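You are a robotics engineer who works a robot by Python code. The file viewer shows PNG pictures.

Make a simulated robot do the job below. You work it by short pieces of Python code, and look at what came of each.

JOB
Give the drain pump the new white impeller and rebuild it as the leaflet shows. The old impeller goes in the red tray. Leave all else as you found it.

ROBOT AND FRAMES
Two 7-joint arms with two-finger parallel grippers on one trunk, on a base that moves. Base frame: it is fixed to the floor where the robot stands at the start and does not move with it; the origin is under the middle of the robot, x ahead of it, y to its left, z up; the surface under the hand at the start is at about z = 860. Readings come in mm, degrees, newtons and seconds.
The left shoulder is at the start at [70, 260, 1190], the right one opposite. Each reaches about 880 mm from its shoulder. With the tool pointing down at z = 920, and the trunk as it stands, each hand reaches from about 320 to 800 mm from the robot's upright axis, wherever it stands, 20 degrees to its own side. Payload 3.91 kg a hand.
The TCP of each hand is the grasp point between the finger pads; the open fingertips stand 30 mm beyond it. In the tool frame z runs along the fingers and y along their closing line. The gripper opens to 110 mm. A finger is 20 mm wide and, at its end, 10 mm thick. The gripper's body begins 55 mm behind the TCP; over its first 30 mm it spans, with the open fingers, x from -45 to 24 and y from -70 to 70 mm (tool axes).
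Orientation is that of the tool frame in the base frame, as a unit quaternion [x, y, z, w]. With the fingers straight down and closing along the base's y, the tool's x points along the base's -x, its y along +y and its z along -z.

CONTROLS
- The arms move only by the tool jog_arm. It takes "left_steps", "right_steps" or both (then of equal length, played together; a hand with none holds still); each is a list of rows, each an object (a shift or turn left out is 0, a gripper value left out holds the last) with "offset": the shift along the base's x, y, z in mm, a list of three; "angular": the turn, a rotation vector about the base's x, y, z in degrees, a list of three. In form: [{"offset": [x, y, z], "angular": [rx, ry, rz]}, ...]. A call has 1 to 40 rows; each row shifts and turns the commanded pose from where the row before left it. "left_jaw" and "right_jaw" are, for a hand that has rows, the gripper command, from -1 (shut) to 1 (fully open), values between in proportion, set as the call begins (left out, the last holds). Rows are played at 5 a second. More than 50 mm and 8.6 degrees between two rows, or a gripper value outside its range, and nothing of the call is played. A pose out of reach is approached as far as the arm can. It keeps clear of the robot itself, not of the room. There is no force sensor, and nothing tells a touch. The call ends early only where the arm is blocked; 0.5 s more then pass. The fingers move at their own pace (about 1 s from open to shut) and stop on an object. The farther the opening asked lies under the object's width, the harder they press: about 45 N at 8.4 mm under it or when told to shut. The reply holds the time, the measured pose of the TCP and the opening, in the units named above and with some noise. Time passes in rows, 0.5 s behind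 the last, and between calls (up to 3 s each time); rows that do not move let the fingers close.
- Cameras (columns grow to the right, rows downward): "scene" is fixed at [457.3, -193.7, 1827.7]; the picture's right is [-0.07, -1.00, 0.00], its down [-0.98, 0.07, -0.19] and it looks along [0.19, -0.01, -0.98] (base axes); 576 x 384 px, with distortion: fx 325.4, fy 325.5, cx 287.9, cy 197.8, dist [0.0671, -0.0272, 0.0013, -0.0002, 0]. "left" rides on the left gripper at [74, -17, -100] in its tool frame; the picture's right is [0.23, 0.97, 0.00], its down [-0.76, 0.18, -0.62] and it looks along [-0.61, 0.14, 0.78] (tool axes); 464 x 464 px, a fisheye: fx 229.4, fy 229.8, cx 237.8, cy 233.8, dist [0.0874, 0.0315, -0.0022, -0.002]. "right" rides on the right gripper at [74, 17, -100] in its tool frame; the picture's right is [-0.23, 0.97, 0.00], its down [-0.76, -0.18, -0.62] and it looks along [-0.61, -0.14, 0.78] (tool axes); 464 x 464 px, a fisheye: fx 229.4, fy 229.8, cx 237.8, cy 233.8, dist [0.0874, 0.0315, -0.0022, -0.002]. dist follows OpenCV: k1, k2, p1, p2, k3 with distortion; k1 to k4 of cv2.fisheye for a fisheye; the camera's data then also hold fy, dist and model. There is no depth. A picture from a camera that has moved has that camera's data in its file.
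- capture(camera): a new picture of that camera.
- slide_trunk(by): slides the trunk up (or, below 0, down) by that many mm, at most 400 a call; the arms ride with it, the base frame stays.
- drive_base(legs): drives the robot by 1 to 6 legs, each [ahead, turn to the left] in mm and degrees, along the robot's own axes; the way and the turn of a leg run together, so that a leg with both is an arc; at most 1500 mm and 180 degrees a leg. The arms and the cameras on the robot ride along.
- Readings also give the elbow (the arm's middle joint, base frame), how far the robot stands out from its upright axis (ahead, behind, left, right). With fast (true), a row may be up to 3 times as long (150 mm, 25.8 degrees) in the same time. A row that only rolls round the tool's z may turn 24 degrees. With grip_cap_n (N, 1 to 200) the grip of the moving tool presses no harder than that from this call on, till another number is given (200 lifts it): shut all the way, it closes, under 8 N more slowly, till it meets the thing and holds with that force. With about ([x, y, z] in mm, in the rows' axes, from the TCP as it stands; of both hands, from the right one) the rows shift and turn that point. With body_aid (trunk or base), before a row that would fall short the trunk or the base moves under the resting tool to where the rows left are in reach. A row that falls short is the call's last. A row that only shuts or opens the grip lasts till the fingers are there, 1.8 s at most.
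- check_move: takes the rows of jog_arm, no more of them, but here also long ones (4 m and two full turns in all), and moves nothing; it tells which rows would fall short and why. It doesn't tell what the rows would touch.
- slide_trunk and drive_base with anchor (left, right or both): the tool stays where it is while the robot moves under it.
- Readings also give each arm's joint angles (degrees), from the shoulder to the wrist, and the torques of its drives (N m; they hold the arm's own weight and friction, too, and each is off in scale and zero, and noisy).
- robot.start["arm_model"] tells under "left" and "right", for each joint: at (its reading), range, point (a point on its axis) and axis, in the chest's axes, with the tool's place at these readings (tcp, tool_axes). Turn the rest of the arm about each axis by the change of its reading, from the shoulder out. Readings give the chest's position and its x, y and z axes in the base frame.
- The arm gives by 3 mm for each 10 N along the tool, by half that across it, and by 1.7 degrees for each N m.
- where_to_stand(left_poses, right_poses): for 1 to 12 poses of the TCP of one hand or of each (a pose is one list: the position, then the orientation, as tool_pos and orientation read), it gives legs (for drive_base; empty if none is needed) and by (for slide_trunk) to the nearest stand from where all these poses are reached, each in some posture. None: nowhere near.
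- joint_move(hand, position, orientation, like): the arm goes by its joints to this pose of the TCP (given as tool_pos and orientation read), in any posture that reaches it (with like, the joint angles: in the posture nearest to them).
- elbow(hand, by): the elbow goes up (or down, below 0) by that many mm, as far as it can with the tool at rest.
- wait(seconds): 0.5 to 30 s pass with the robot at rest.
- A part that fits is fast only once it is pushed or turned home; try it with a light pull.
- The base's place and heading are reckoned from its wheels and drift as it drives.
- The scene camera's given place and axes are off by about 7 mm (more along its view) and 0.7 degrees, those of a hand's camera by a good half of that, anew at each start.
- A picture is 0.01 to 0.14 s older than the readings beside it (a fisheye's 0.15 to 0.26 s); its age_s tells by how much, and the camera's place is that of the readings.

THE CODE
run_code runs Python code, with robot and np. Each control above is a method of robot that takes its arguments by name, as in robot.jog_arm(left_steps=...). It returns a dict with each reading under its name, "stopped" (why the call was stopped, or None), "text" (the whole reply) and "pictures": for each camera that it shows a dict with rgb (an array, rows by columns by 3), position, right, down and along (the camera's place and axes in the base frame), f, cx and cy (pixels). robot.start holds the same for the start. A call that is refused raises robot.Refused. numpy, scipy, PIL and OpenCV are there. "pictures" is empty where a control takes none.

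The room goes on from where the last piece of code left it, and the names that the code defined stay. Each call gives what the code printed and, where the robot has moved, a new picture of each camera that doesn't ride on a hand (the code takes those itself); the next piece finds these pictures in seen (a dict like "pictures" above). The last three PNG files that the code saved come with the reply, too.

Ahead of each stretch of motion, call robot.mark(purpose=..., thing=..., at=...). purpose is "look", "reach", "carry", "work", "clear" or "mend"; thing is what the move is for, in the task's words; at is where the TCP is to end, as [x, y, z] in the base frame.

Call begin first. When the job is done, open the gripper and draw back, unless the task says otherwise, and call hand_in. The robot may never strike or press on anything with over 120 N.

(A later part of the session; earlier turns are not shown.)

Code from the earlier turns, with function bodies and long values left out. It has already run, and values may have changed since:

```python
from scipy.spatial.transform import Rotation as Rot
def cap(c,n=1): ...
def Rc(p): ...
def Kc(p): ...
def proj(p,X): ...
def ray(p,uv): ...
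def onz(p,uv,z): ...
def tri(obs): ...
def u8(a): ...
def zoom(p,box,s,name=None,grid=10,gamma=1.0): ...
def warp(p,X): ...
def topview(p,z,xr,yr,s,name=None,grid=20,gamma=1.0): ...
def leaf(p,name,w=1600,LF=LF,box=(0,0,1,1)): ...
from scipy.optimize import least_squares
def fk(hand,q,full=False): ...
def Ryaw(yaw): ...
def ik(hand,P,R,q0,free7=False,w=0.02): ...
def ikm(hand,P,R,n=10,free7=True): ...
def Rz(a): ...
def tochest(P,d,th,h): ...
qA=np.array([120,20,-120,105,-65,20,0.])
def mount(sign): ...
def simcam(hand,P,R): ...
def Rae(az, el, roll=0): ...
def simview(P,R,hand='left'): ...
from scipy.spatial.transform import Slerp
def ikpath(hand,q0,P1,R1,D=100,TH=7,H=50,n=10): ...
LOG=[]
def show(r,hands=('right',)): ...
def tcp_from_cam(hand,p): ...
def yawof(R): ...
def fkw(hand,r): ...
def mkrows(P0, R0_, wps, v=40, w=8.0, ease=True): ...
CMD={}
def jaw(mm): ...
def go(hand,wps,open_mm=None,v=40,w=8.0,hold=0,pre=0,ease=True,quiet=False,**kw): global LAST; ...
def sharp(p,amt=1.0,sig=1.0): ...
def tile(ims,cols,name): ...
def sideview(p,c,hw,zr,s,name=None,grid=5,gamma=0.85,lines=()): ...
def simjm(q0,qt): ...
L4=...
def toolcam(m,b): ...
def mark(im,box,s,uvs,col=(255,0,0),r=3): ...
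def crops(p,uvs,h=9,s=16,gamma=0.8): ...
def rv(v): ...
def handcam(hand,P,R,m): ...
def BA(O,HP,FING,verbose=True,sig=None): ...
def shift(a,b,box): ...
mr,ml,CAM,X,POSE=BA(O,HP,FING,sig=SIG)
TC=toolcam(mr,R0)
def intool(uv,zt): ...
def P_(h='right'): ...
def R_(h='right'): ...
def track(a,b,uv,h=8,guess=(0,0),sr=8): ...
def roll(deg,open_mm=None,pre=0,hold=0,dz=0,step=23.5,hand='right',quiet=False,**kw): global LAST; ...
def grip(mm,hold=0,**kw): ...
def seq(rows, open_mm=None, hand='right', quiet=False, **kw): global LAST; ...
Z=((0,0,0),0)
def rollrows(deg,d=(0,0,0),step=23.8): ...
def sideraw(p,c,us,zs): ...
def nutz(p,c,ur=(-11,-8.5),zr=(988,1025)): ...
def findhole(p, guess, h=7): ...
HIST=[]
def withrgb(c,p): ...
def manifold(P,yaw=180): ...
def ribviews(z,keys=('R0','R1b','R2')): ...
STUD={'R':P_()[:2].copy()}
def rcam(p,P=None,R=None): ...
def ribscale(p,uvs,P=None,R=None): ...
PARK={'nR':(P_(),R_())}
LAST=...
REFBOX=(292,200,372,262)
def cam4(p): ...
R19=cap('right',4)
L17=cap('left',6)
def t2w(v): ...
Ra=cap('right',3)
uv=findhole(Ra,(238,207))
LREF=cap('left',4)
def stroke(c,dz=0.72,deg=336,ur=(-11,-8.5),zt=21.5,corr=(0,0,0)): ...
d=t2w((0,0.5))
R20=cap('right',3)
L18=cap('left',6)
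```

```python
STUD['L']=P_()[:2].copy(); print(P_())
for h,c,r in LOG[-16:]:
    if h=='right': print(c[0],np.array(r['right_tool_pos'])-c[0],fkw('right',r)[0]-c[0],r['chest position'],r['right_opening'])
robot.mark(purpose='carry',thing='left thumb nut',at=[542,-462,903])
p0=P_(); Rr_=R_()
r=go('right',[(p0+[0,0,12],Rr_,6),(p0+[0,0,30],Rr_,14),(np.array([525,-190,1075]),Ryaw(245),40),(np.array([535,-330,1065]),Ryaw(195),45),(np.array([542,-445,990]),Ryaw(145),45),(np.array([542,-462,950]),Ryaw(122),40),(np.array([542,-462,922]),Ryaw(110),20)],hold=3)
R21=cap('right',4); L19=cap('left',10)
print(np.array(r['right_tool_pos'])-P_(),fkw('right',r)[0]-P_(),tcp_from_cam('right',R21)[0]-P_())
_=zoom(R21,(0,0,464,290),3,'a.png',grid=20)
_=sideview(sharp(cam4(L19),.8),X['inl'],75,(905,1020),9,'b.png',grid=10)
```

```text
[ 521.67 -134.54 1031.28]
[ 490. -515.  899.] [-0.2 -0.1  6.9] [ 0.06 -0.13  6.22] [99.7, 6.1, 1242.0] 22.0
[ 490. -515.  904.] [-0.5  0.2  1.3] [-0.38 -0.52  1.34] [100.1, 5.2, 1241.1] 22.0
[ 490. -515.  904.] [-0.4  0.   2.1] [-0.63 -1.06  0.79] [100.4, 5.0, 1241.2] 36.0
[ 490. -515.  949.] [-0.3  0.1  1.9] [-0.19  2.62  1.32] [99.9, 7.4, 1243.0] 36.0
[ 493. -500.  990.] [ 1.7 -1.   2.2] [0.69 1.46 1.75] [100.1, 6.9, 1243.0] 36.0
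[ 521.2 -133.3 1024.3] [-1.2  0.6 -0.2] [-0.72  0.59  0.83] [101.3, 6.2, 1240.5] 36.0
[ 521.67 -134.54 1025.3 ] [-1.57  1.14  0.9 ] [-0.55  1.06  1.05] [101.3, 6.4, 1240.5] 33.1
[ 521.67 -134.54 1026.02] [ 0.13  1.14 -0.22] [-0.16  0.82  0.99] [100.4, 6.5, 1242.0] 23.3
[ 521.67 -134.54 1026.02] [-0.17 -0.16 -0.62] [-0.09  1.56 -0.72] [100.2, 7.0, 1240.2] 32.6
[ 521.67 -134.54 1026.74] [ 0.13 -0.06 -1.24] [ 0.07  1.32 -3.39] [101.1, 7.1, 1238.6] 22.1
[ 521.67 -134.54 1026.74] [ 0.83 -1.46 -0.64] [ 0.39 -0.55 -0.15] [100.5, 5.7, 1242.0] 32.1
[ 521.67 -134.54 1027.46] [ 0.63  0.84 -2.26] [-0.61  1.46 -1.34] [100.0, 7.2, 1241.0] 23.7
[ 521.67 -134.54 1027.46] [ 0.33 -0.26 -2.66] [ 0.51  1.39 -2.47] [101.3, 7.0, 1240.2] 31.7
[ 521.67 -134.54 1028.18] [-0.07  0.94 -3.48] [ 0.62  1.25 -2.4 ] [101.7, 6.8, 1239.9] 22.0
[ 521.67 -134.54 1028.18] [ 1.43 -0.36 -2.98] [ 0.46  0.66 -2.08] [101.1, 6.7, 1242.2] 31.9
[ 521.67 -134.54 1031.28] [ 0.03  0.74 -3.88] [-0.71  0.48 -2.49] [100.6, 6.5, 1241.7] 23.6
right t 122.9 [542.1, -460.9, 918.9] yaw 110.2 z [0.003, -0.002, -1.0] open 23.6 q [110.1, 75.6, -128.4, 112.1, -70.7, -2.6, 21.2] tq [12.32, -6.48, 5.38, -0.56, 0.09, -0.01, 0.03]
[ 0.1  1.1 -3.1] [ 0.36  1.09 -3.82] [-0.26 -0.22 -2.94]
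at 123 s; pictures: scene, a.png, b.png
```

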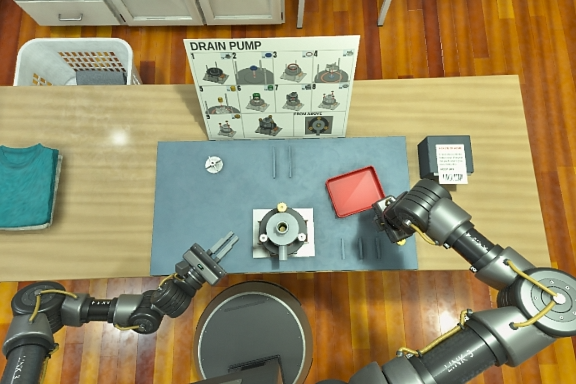

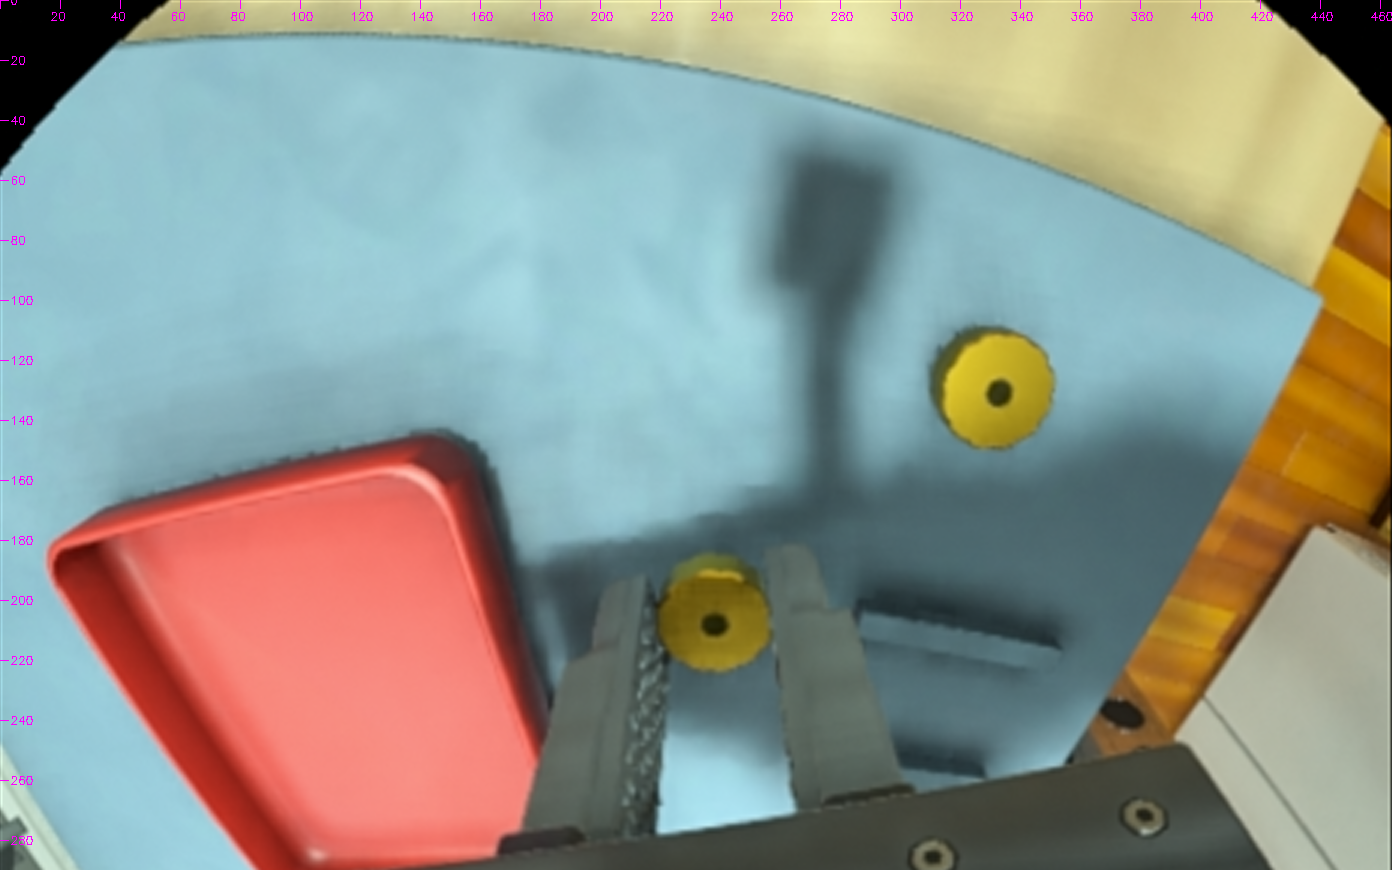

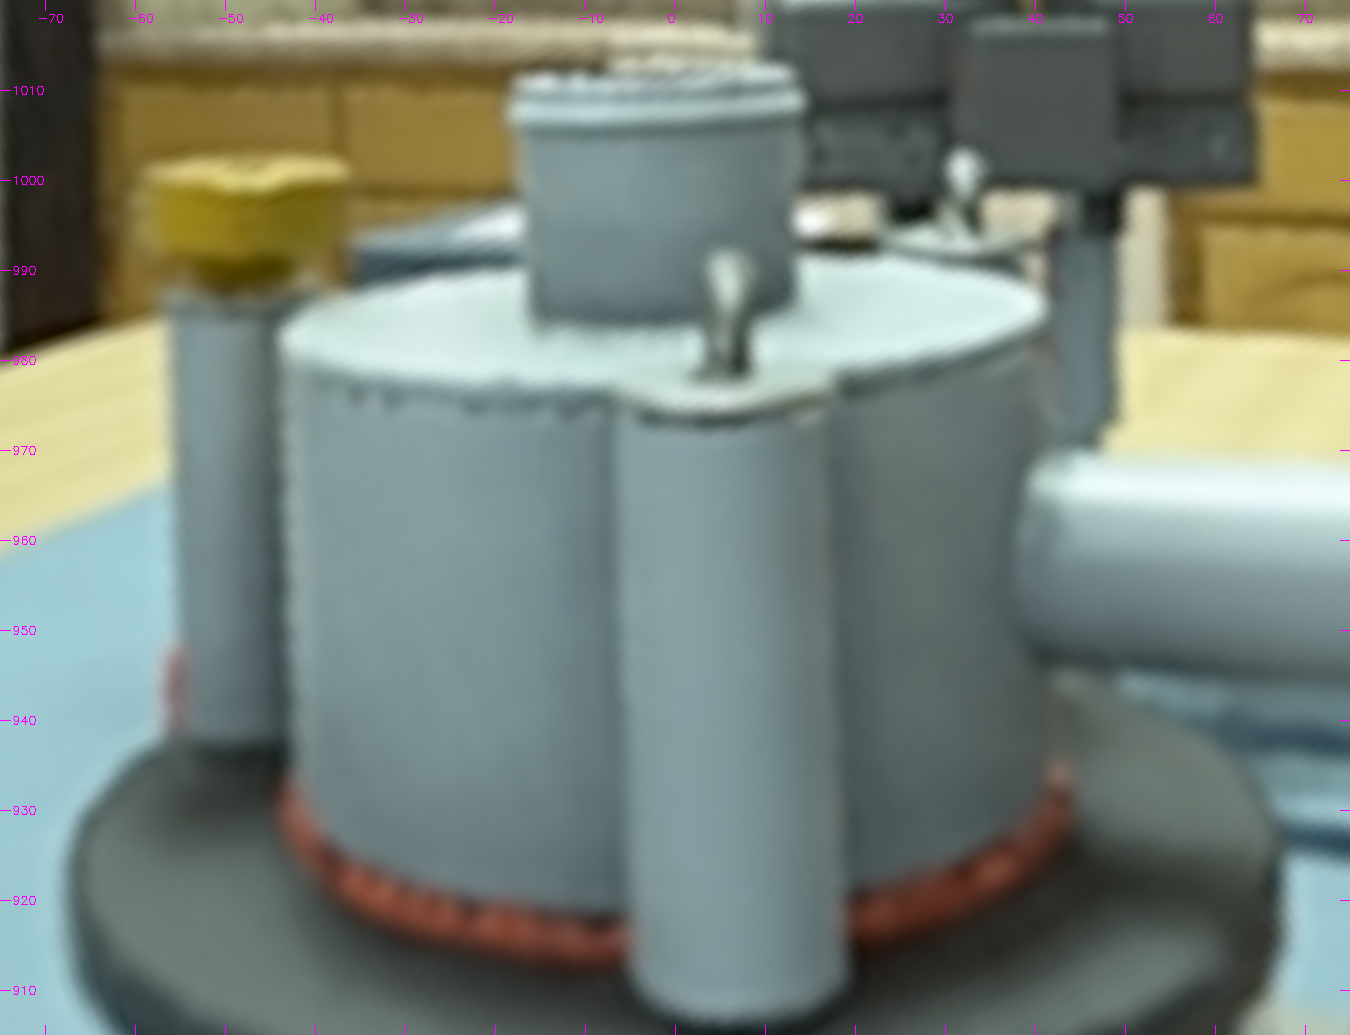

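```python
def quant(rows):
    off=np.cumsum([x['offset'] for x in rows],0); ang=np.cumsum([x['angular'] for x in rows],0)
    off=np.diff(np.vstack([np.zeros(3),off.round(1)]),axis=0); ang=np.diff(np.vstack([np.zeros(3),ang.round(1)]),axis=0)
    return [{'offset':[round(float(v),1) for v in o],'angular':[round(float(v),1) for v in a]} for o,a in zip(off,ang)]
def play(hand,rows,open_mm=None,quiet=False,check=False,**kw):
    global LAST
    rows=quant(rows)
    if check:
        c=robot.check_move(**{hand+'_steps':rows})
        if 'every row' not in c['text']: print('CHECK:',c['text']); raise RuntimeError('not in reach')
    a={hand+'_steps':rows}; a.update(kw)
    if open_mm is not None: a[hand+'_jaw']=jaw(open_mm)
    r=robot.jog_arm(**a); LAST=r
    P,R=CMD[hand]; P=P.copy()
    for x in rows: P=P+x['offset']; R=rv(x['angular'])@R
    CMD[hand]=(P,R)
    LOG.append((hand,CMD[hand],{k:v for k,v in r.items() if k not in('pictures','text')}))
    if not quiet or r['stopped']: print('cmd',P.round(1).tolist(),end=' '); show(r,(hand,))
    if r['stopped']: print(r['text']); raise RuntimeError('stopped')
    return r
ZR={'offset':[0,0,0],'angular':[0,0,0]}
def go(hand,wps,open_mm=None,v=40,w=8.0,hold=0,pre=0,ease=True,quiet=False,**kw):
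    rows=[ZR]*pre+(mkrows(*CMD[hand],wps,v,w,ease) if wps else [])+[ZR]*hold
    return play(hand,rows,open_mm,quiet,check=bool(wps),**kw)
def seq(rows,open_mm=None,hand='right',quiet=False,**kw):
    return play(hand,[{'offset':[float(x) for x in o],'angular':[0,0,float(y)]} for o,y in rows],open_mm,quiet,**kw)
def mkrows(P0,R0_,wps,v=40,w=8.0,ease=True):
    Ps=[np.array(P0,float)]+[np.array(x[0],float) for x in wps]; Rs=[R0_]+[x[1] for x in wps]
    seg=[]
    for i in range(len(wps)):
        a=Rot.from_matrix(Rs[i+1]@Rs[i].T).as_rotvec()
        vi=wps[i][2] if len(wps[i])>2 else v
        seg.append(max(np.linalg.norm(Ps[i+1]-Ps[i])/vi,np.degrees(np.linalg.norm(a))/w,1e-6))
    cs=np.r_[0,np.cumsum(seg)]; Tt=cs[-1]
    if ease and Tt>2: n=int(np.ceil(Tt+1)); wt=np.ones(n); wt[0]=wt[-1]=0.5
    else: n=max(1,int(np.ceil(Tt-1e-6))); wt=np.ones(n)
    ss=np.r_[0,np.cumsum(wt)]/wt.sum()*Tt
    sl=Slerp(cs,Rot.from_matrix(Rs)); RR=sl(np.clip(ss,0,Tt)); PP=np.stack([np.interp(ss,cs,[p[k] for p in Ps]) for k in range(3)],1)
    return [{'offset':(PP[i+1]-PP[i]).tolist(),'angular':np.degrees((RR[i+1]*RR[i].inv()).as_rotvec()).tolist()} for i in range(n)]
OFF=np.array([0.1,0.7,-3.2]); STUD['L']=STUD['L']+OFF[:2]
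CMD['right']=(P_()+OFF,Ryaw(110.15))
r=go('right',[(P_()+[0,0,-12],R_(),6),(P_()+[0,0,-16.8],R_(),2.5)],hold=2,ease=False)
R22=cap('right',3)
print(np.array(r['right_tool_pos'])-P_(),fkw('right',r)[0]-P_(),tcp_from_cam('right',R22)[0]-P_())
_=zoom(R22,(160,110,380,270),5,'a.png',grid=20)
```

```text
cmd [542.1, -461.3, 902.0] right t 124.2 [542.5, -462.1, 903.0] yaw 110.2 z [0.0, -0.003, -1.0] open 23.6 q [106.4, 75.5, -126.8, 111.2, -69.1, -3.8, 20.4] tq [11.46, -5.17, 5.25, -0.27, 0.21, -0.09, 0.07]
[ 0.4 -0.8  1. ] [-1.32 -1.56  0.9 ] [ 0.12 -0.3   0.39]
at 124 s; pictures: scene, a.png
```

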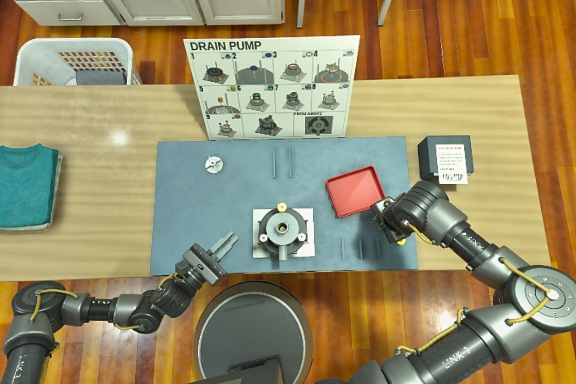

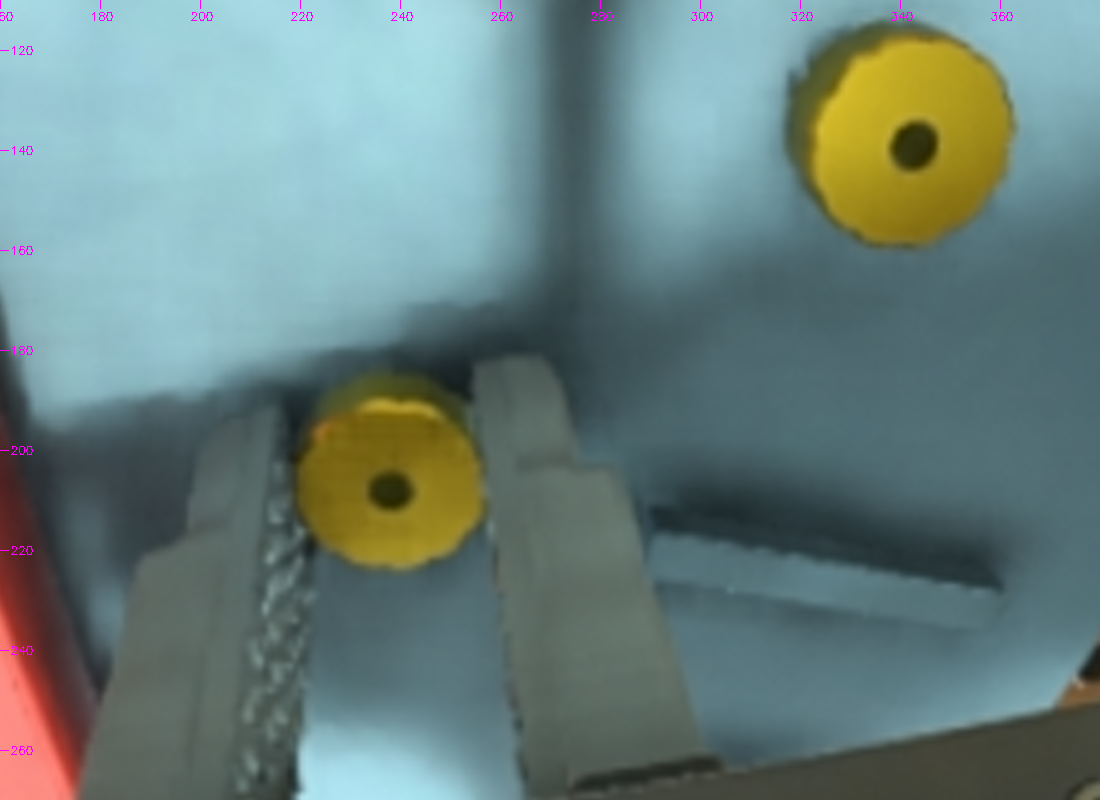

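```python
PARK['nL']=(P_(),R_())
robot.mark(purpose='clear',thing='left thumb nut',at=[542,-461,940])
r=seq([Z],open_mm=34,quiet=True); R23=cap('right',2); print(findhole(R22,(238,208)),findhole(R23,(238,208)))
robot.mark(purpose='reach',thing='far thumb nut',at=[595,-187.5,1025.5])
r=go('right',[(P_()+[0,0,25],R_(),16),((550,-430,1000),Ryaw(85),42),((575,-300,1062),Ryaw(45),45),((594.9,-205,1062),Ryaw(16),40),((594.9,-187.5,1052),Ryaw(13),20),((594.9,-187.5,1025.7),Ryaw(13),10)],hold=3)
R24=cap('right',4); L20=cap('left',6)
uv=findhole(R24,(238,207)); print(uv,intool(uv,21.5),nutz(L20,X['nF'],(-11,-8)))
_=zoom(R24,(180,155,300,255),8,'a.png',grid=10,gamma=.75)
_=sideview(sharp(cam4(L20),.8),X['nF'],35,(975,1025),16,'b.png',grid=5,lines=(1000,991))
```

```text
[237.98 208.02] [238.13 207.44]
cmd [594.9, -187.5, 1025.7] right t 129.3 [595.0, -186.1, 1026.7] yaw 13.0 z [-0.004, -0.002, -1.0] open 33.6 q [114.2, 35.4, -115.9, 118.5, -70.9, 12.0, 164.5] tq [19.33, -1.67, 5.25, -2.24, 0.17, -0.01, 0.04]
[237.1 204.4] [ 1.71 -0.28 21.5 ] (np.float64(988.0), np.float64(989.2), np.float32(0.22))
at 129 s; pictures: scene, a.png, b.png
```

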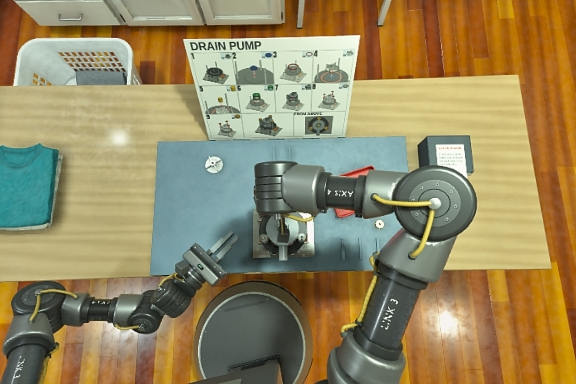

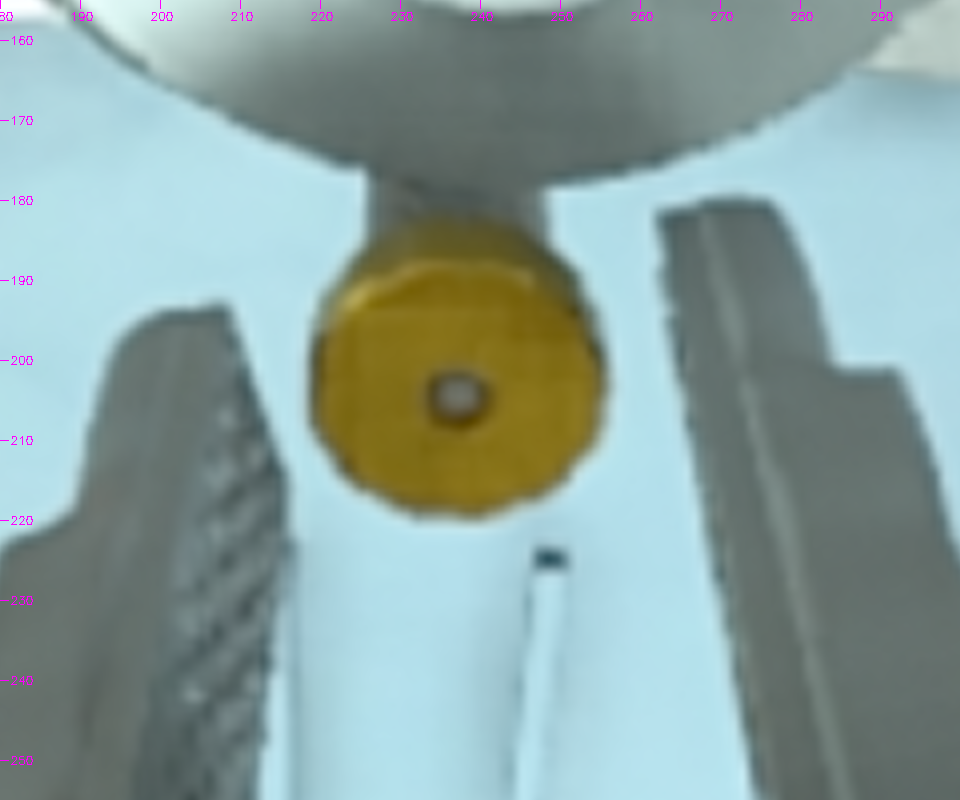

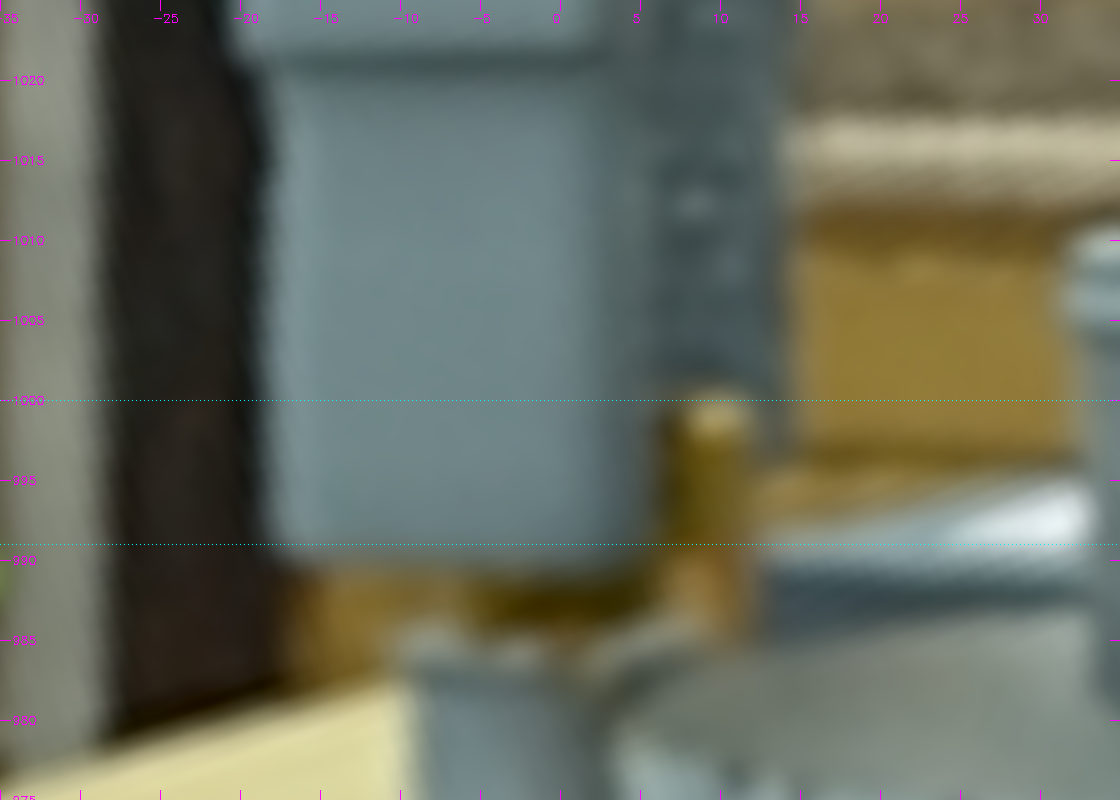

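```python
d=t2w((0.6,-0.5))+[0,0,-1.0]
r=seq([(d,-1.5),Z],open_mm=32)
robot.mark(purpose='work',thing='far thumb nut',at=(P_()+[0,0,3]).round().tolist())
for i in range(4):
    e=stroke(X['nF'],ur=(7.5,10.5),zt=22.3,deg=334)
    if np.abs(e).max()>1.6: break
tile([sideview(sharp(cam4(h[2]),.8),X['nF'],20,(978,1012),11,grid=5,lines=(1000,991)) for h in HIST[-4:]],4,'b.png')
tile([zoom(h[3],(208,177,268,232),7,grid=5,gamma=.75) for h in HIST[-4:]],4,'a.png')
```

```text
cmd [594.4, -188.1, 1024.7] right t 130.1 [595.1, -188.6, 1025.4] yaw 11.5 z [-0.006, -0.003, -1.0] open 32.2 q [114.0, 35.6, -115.9, 118.4, -71.0, 11.9, 165.9] tq [18.93, -2.31, 5.32, -2.39, 0.19, -0.04, 0.05]
cmd z 1025.4 read [595.6, -188.2, 1025.5] 22.1 -167.0 166.2 tq1 18.28 nut z [988.0, 994.2, 0.23999999463558197] hole [239.46 205.67] [-0.02  0.83] pump [-0.45  0.14]
cmd z 1026.1 read [594.8, -187.9, 1027.4] 23.7 -166.9 166.2 tq1 18.3 nut z [988.0, 999.9, 0.25999999046325684] hole [238.84 205.61] [0.12 0.47] pump [-0.62 -0.19]
cmd z 1026.8 read [594.9, -187.8, 1027.9] 22.2 -166.6 166.7 tq1 18.48 nut z [988.0, 1000.7, 0.3199999928474426] hole [238.62 206.26] [-0.31  0.23] pump [-0.55 -0.3 ]
cmd z 1027.5 read [594.0, -186.8, 1028.1] 23.5 -166.8 166.3 tq1 19.03 nut z [988.0, 1001.5, 0.33000001311302185] hole [238.47 205.55] [0.21 0.25] pump [-0.55 -0.2 ]
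at 163 s; pictures: scene, b.png, a.png
```

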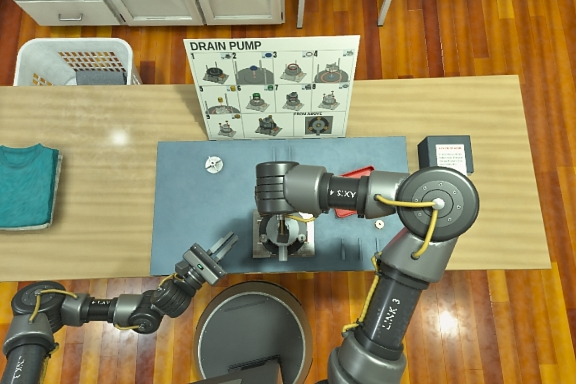

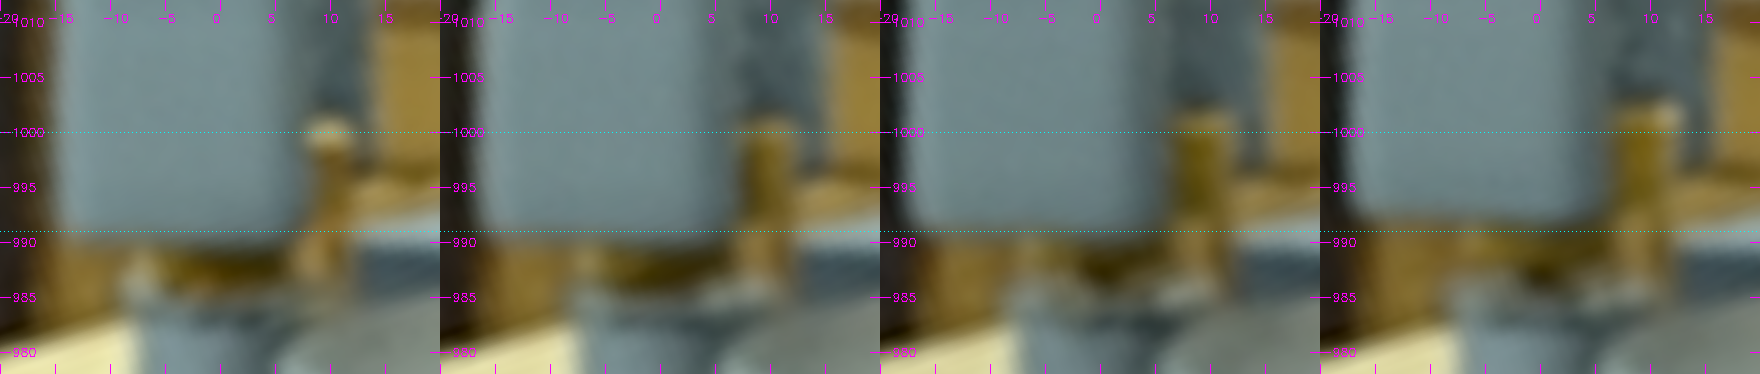

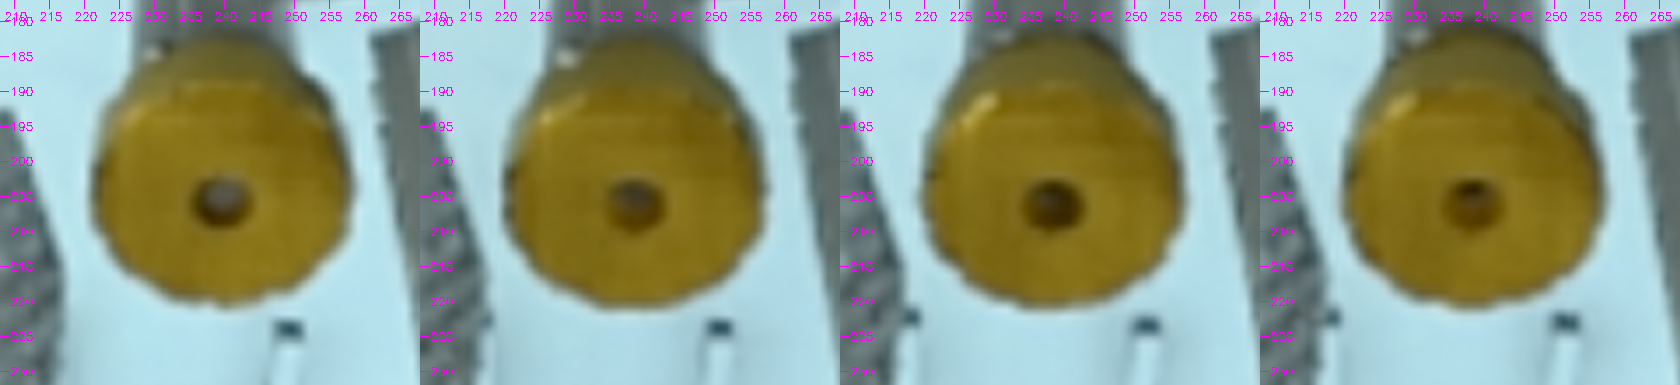

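```python
r=seq([Z]+rollrows(285,(0,0,0.8))+[((0,0,1.2),0),((0,0,1.2),0),Z,Z],open_mm=0)
R25=cap('right',3); L21=cap('left',6)
print(nutz(L21,X['nF'],(-8,-4)),nutz(L21,X['nF'],(4,8)),L21['sh'],findhole(R25,(238,207)))
_=sideview(sharp(cam4(L21),.8),X['nF'],30,(975,1015),18,'b.png',grid=5,lines=(1000,991))
```

```text
cmd [594.4, -188.1, 1030.7] right t 166.5 [595.1, -187.6, 1030.6] yaw 296.4 z [0.0, 0.004, -1.0] open 22.2 q [119.9, 33.5, -124.6, 119.5, -63.1, 13.2, -117.9] tq [19.28, -1.46, 4.04, -2.61, -0.44, 0.13, 0.07]
code43:22: RuntimeWarning: invalid value encountered in scalar divide
  yy,xx=np.mgrid[0:2*h+1,0:2*h+1]; c=np.array([x0+(w*xx).sum()/w.sum(),y0+(w*yy).sum()/w.sum()])
Traceback (most recent call last):
  File "code59", line 4, in <module>
    print(nutz(L21,X['nF'],(-8,-4)),nutz(L21,X['nF'],(4,8)),L21['sh'],findhole(R25,(238,207)))
                                                                      ~~~~~~~~^^^^^^^^^^^^^^^
  File "code43", line 23, in findhole
    x0,y0=int(round(c[0]))-h,int(round(c[1]))-h
              ~~~~~^^^^^^
ValueError: cannot convert float NaN to integer
at 167 s; pictures: scene
```

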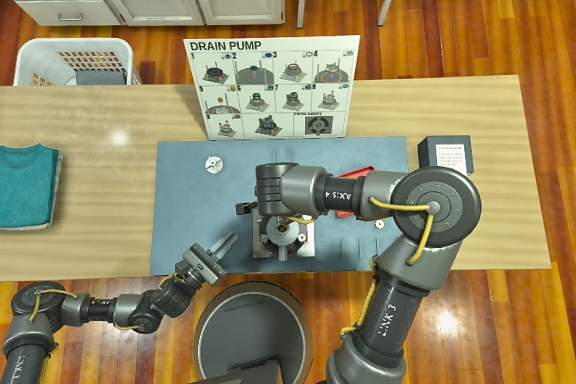

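```python
print(nutz(L21,X['nF'],(-8,-4)),nutz(L21,X['nF'],(4,8)),L21['sh'])
_=sideview(sharp(cam4(L21),.8),X['nF'],30,(975,1015),18,'b.png',grid=5,lines=(1000,991))
_=zoom(R25,(180,155,300,255),8,'a.png',grid=10,gamma=.9)
```

```text
(np.float64(988.2), np.float64(1003.5), np.float32(0.4)) (np.float64(988.6), np.float64(1004.0), np.float32(0.38)) [-0.39 -0.48]
at 167 s; pictures: b.png, a.png
```

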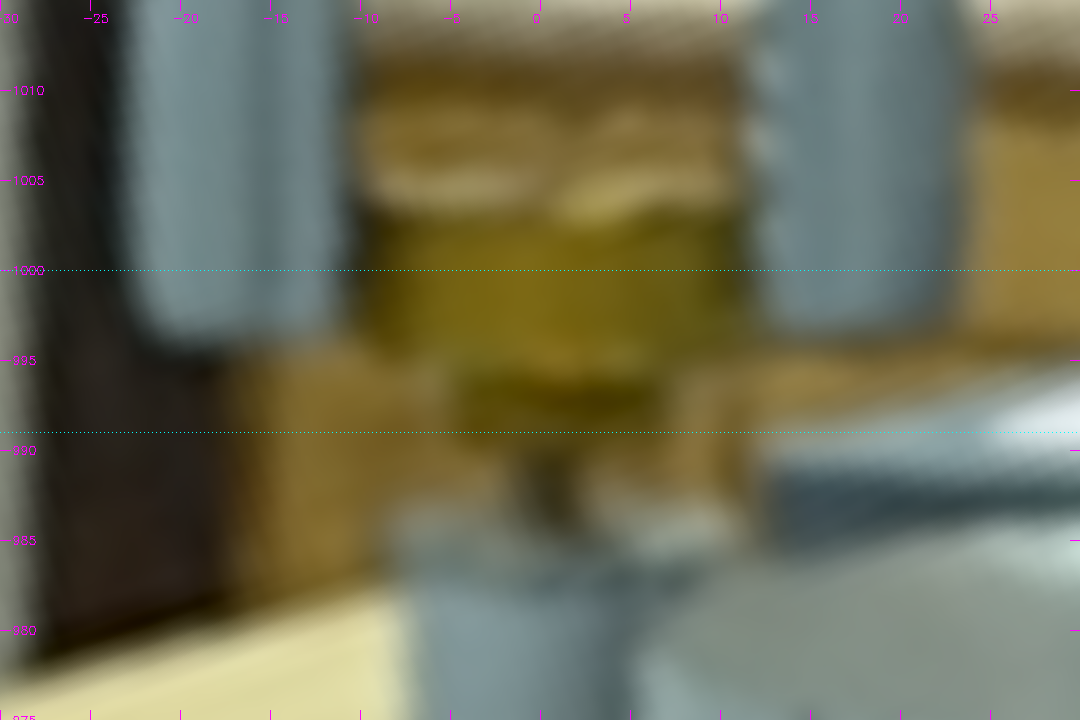

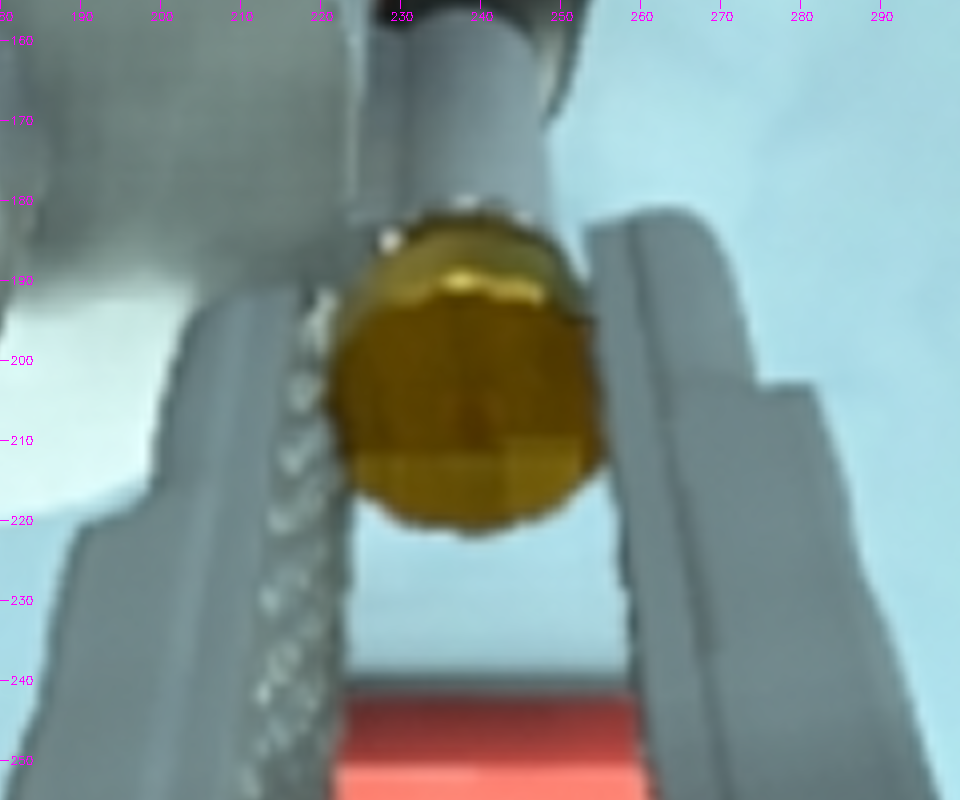

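```python
STUD['F']=P_()[:2].copy()
robot.mark(purpose='carry',thing='far thumb nut',at=[544,-402,906])
p0=P_(); Rr_=R_()
r=go('right',[(p0+[0,0,12],Rr_,6),(p0+[0,0,28],Rr_,14),(np.array([590,-230,1065]),Ryaw(272),40),(np.array([565,-340,1050]),Ryaw(232),45),(np.array([544,-395,990]),Ryaw(198),45),(np.array([544,-402,945]),Ryaw(180),35),(np.array([544,-402,914]),Ryaw(177),14),(np.array([544,-402,905.5]),Ryaw(177),3)],hold=2)
R26=cap('right',4); L22=cap('left',12)
print(np.array(r['right_tool_pos'])-P_(),fkw('right',r)[0]-P_(),tcp_from_cam('right',R26)[0]-P_())
_=zoom(R26,(100,100,400,290),4.5,'a.png',grid=20)
tile([sideview(sharp(cam4(L22),.8),X[k],16,(975,1005),19,grid=5) for k in ('nF','nL','nR')],3,'b.png')
```

```text
cmd [544.0, -402.0, 905.5] right t 171.8 [544.6, -402.6, 905.8] yaw 176.7 z [-0.002, 0.0, -1.0] open 22.2 q [105.3, 68.3, -126.8, 117.5, -67.6, -5.1, -33.4] tq [13.84, -3.75, 5.29, -0.12, 0.11, 0.01, 0.12]
[ 0.6 -0.6  0.3] [-1.07 -0.98 -1.72] [-0.67 -1.61  0.81]
at 172 s; pictures: scene, a.png, b.png
```

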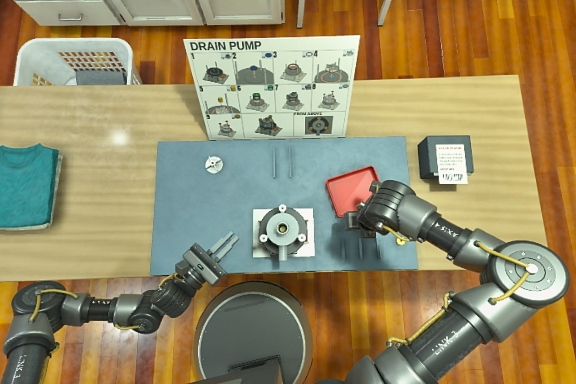

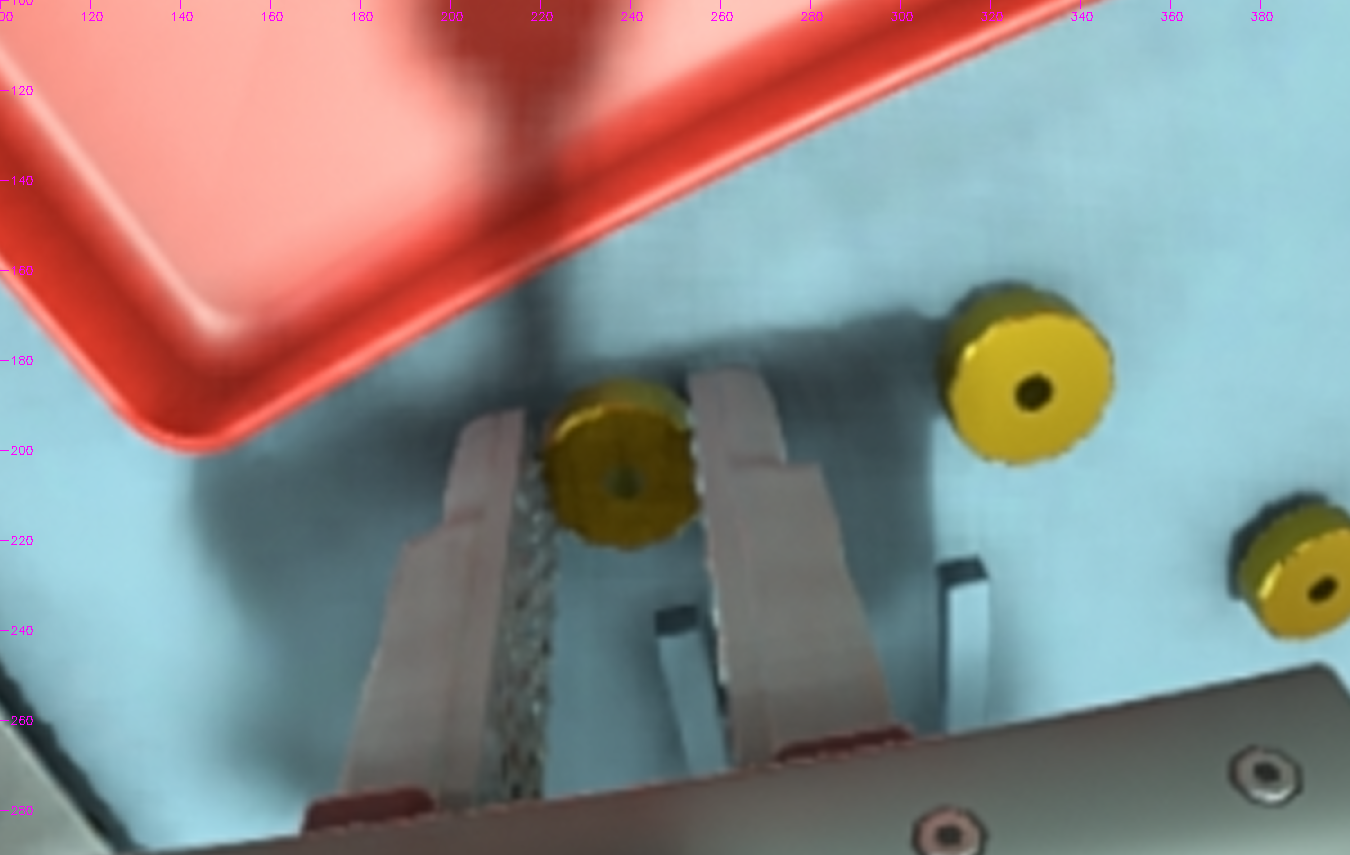

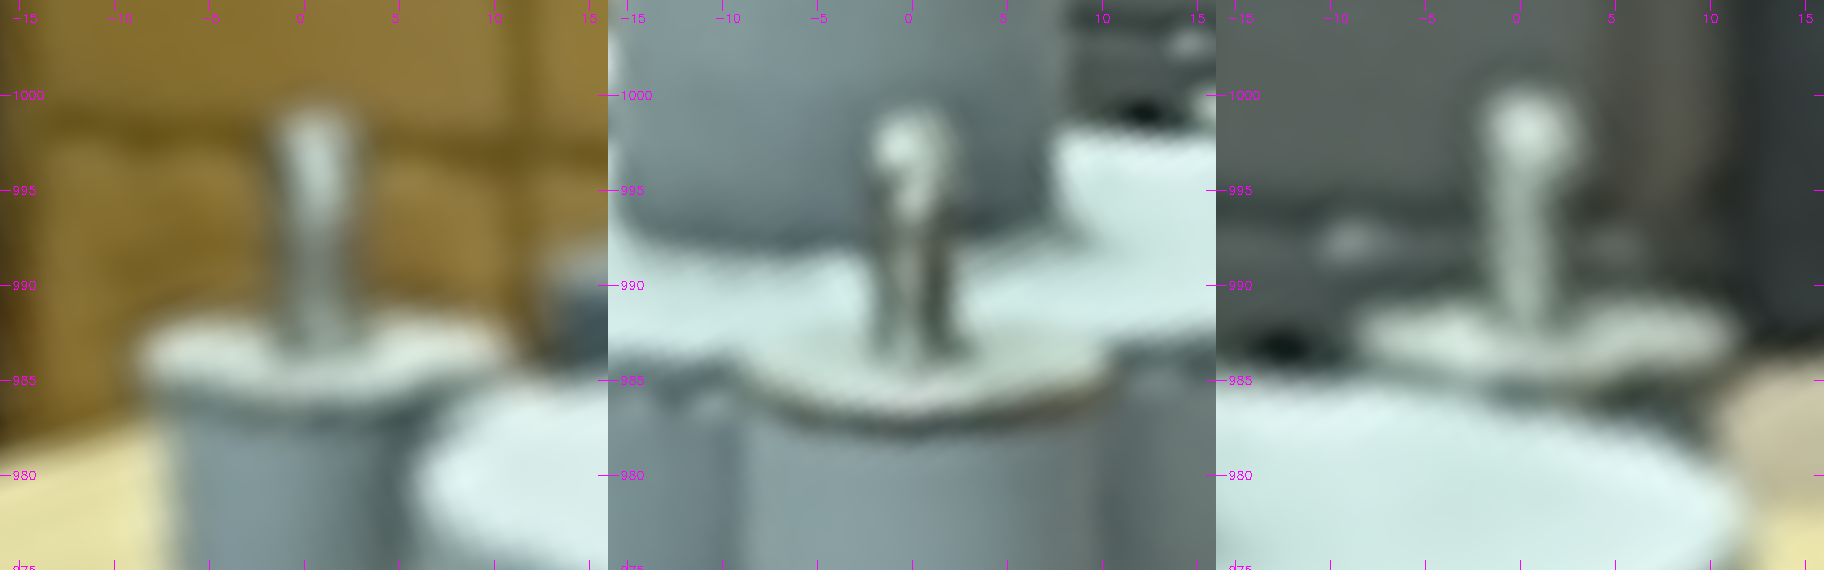

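```python
PARK['nF']=(P_(),R_())
robot.mark(purpose='clear',thing='far thumb nut',at=[544,-402,940])
r=seq([Z],open_mm=32,quiet=True); R27=cap('right',2); print(track(R26,R27,(238.3,207),h=12,sr=3))
robot.mark(purpose='reach',thing='left washer',at=[521.7,-133.8,1017.5])
r=go('right',[(P_()+[0,0,25],R_(),16),((540,-385,1010),Ryaw(165),42),((532,-300,1062),Ryaw(145),45),((522,-165,1060),Ryaw(116),42),((521.7,-133.8,1048),Ryaw(109),24),((521.7,-133.8,1019),Ryaw(109),10)],hold=3)
R28=cap('right',6); L23=cap('left',10)
_=zoom(R28,(195,165,285,235),12,'a.png',grid=5,gamma=1.0)
_=sideview(sharp(cam4(L23),.8),X['nL'],30,(975,1005),24,'b.png',grid=5,lines=(985,))
```

```text
(238.11, 206.98)
cmd [521.7, -133.8, 1019.0] right t 176.1 [522.7, -134.1, 1018.7] yaw 108.8 z [-0.003, -0.0, -1.0] open 32.2 q [114.2, 27.5, -114.4, 132.3, -66.3, 7.7, 89.8] tq [18.33, -0.49, 4.42, -1.68, 0.2, -0.02, 0.08]
at 176 s; pictures: scene, a.png, b.png
```

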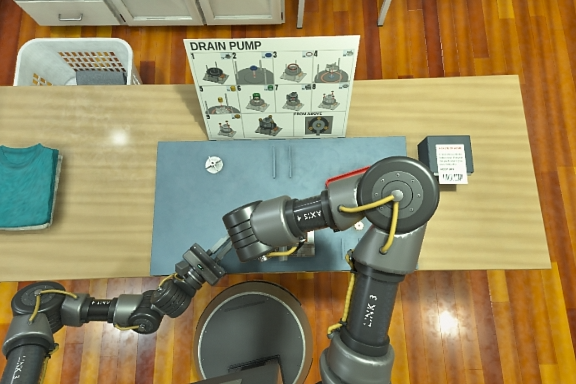

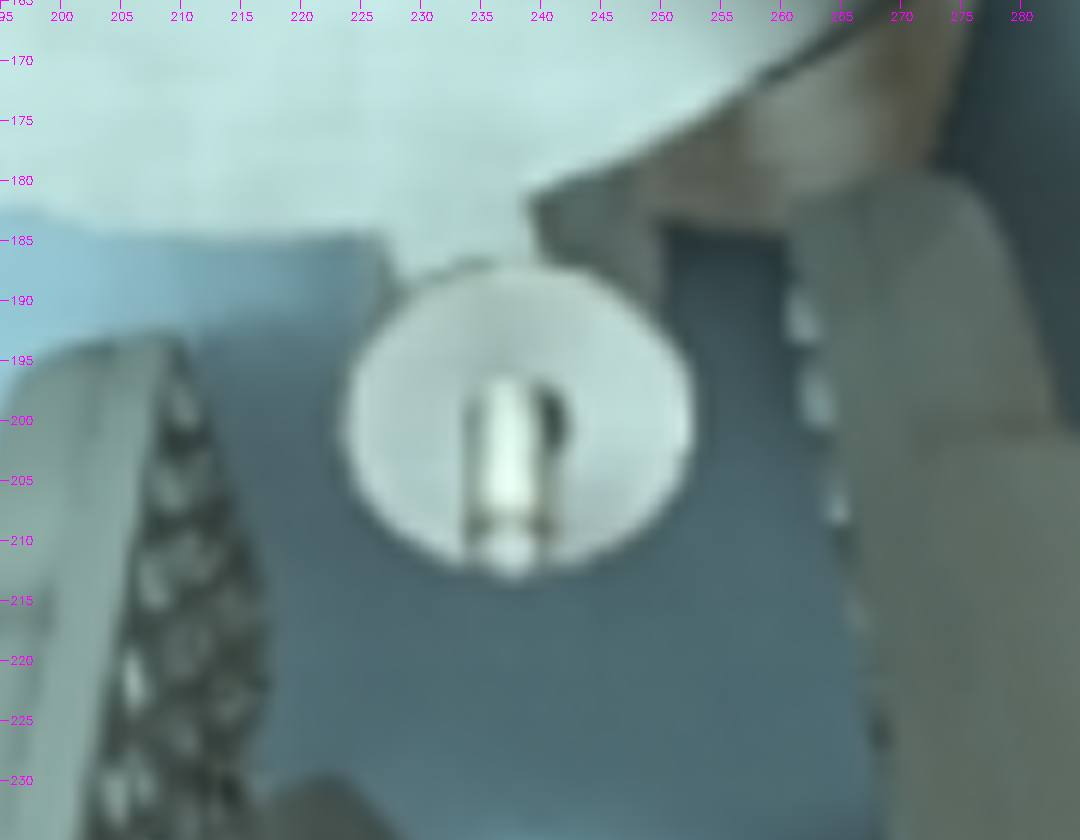

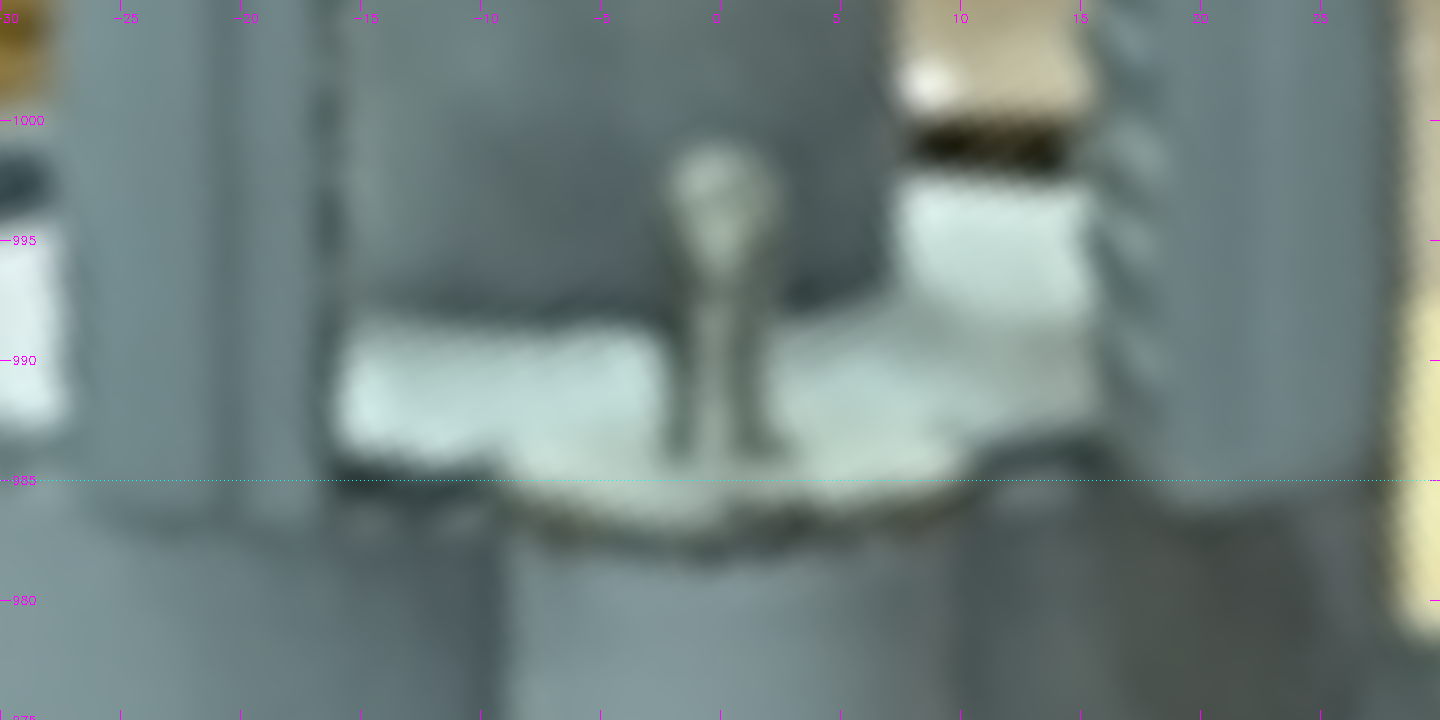

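```python
def fitcirc(c,cen,rad,angs=None,w=2.0,sign=0,chan=None,it=2,n=72,plot=None,fixr=False,thr=2.0):
    # fit a horizontal circle (z fixed) to image edges; c is a camera with rgb
    cen=np.array(cen,float); angs=np.linspace(0,360,n,endpoint=False) if angs is None else np.array(angs,float)
    for k in range(it):
        rs=rad+np.arange(-w,w+1e-6,0.1); a=np.radians(angs)
        Xs=np.stack([cen[0]+np.outer(np.cos(a),rs),cen[1]+np.outer(np.sin(a),rs),np.full((len(a),len(rs)),cen[2])],-1)
        v=warp(c,Xs); 
        if chan is not None: v=(v@np.array(chan,float))[...,None]
        from scipy.ndimage import gaussian_filter1d
        g=gaussian_filter1d(v,2.5,axis=1,order=1,mode='nearest')*10
        m=np.linalg.norm(g,axis=2) if sign==0 else sign*g.mean(2)
        j=m.argmax(1); st=m.max(1); ok=(j>1)&(j<len(rs)-2)&(st>thr)
        pts=Xs[np.arange(len(a)),j][ok][:,:2]
        s=least_squares(lambda q:np.linalg.norm(pts-q[:2],axis=1)-(rad if fixr else q[2]),[cen[0],cen[1],rad],loss='cauchy',f_scale=0.25)
        cen[:2]=s.x[:2]
        if not fixr: rad=s.x[2]
        w=min(w,1.5) if w<4 else w/2
    res=np.abs(s.fun)
    if plot is not None: plot.append(np.c_[pts,np.full(len(pts),cen[2])])
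    return cen,round(float(rad),2),int((res<0.35).sum()),len(angs)
def tcam(p): return withrgb(TC,p)
f=fitcirc(tcam(R28),intool((238.2,199.8),30),10,sign=-1); print(f)
print('stud top',intool((237.6,210.6),17.3))
robot.mark(purpose='reach',thing='left washer',at=(P_()+[0,0,-2.6]).round().tolist())
d=t2w((f[0][0]+0.25,f[0][1]))+[0,0,-2.6]; print(d)
r=seq([(d,0),Z,Z])
R29=cap('right',6); L24=cap('left',10)
print(fitcirc(tcam(R29),(0,0,27.4),10,sign=-1))
_=sideview(sharp(cam4(L24),.8),X['nL'],30,(975,1005),24,'b.png',grid=5,lines=(985,))
```

```text
(array([-0.54, -0.01, 30.  ]), 9.47, 69, 72)
stud top [-0.16 -0.4  17.3 ]
[-0.08  0.27 -2.6 ]
cmd [521.6, -133.5, 1016.4] right t 176.8 [522.3, -132.9, 1016.0] yaw 108.8 z [-0.003, -0.0, -1.0] open 32.2 q [113.9, 27.4, -114.5, 132.3, -66.3, 7.2, 89.9] tq [17.75, -1.38, 4.52, -1.4, 0.21, -0.11, 0.13]
(array([-0.34,  0.35, 27.4 ]), 9.49, 66, 72)
at 177 s; pictures: scene, b.png
```

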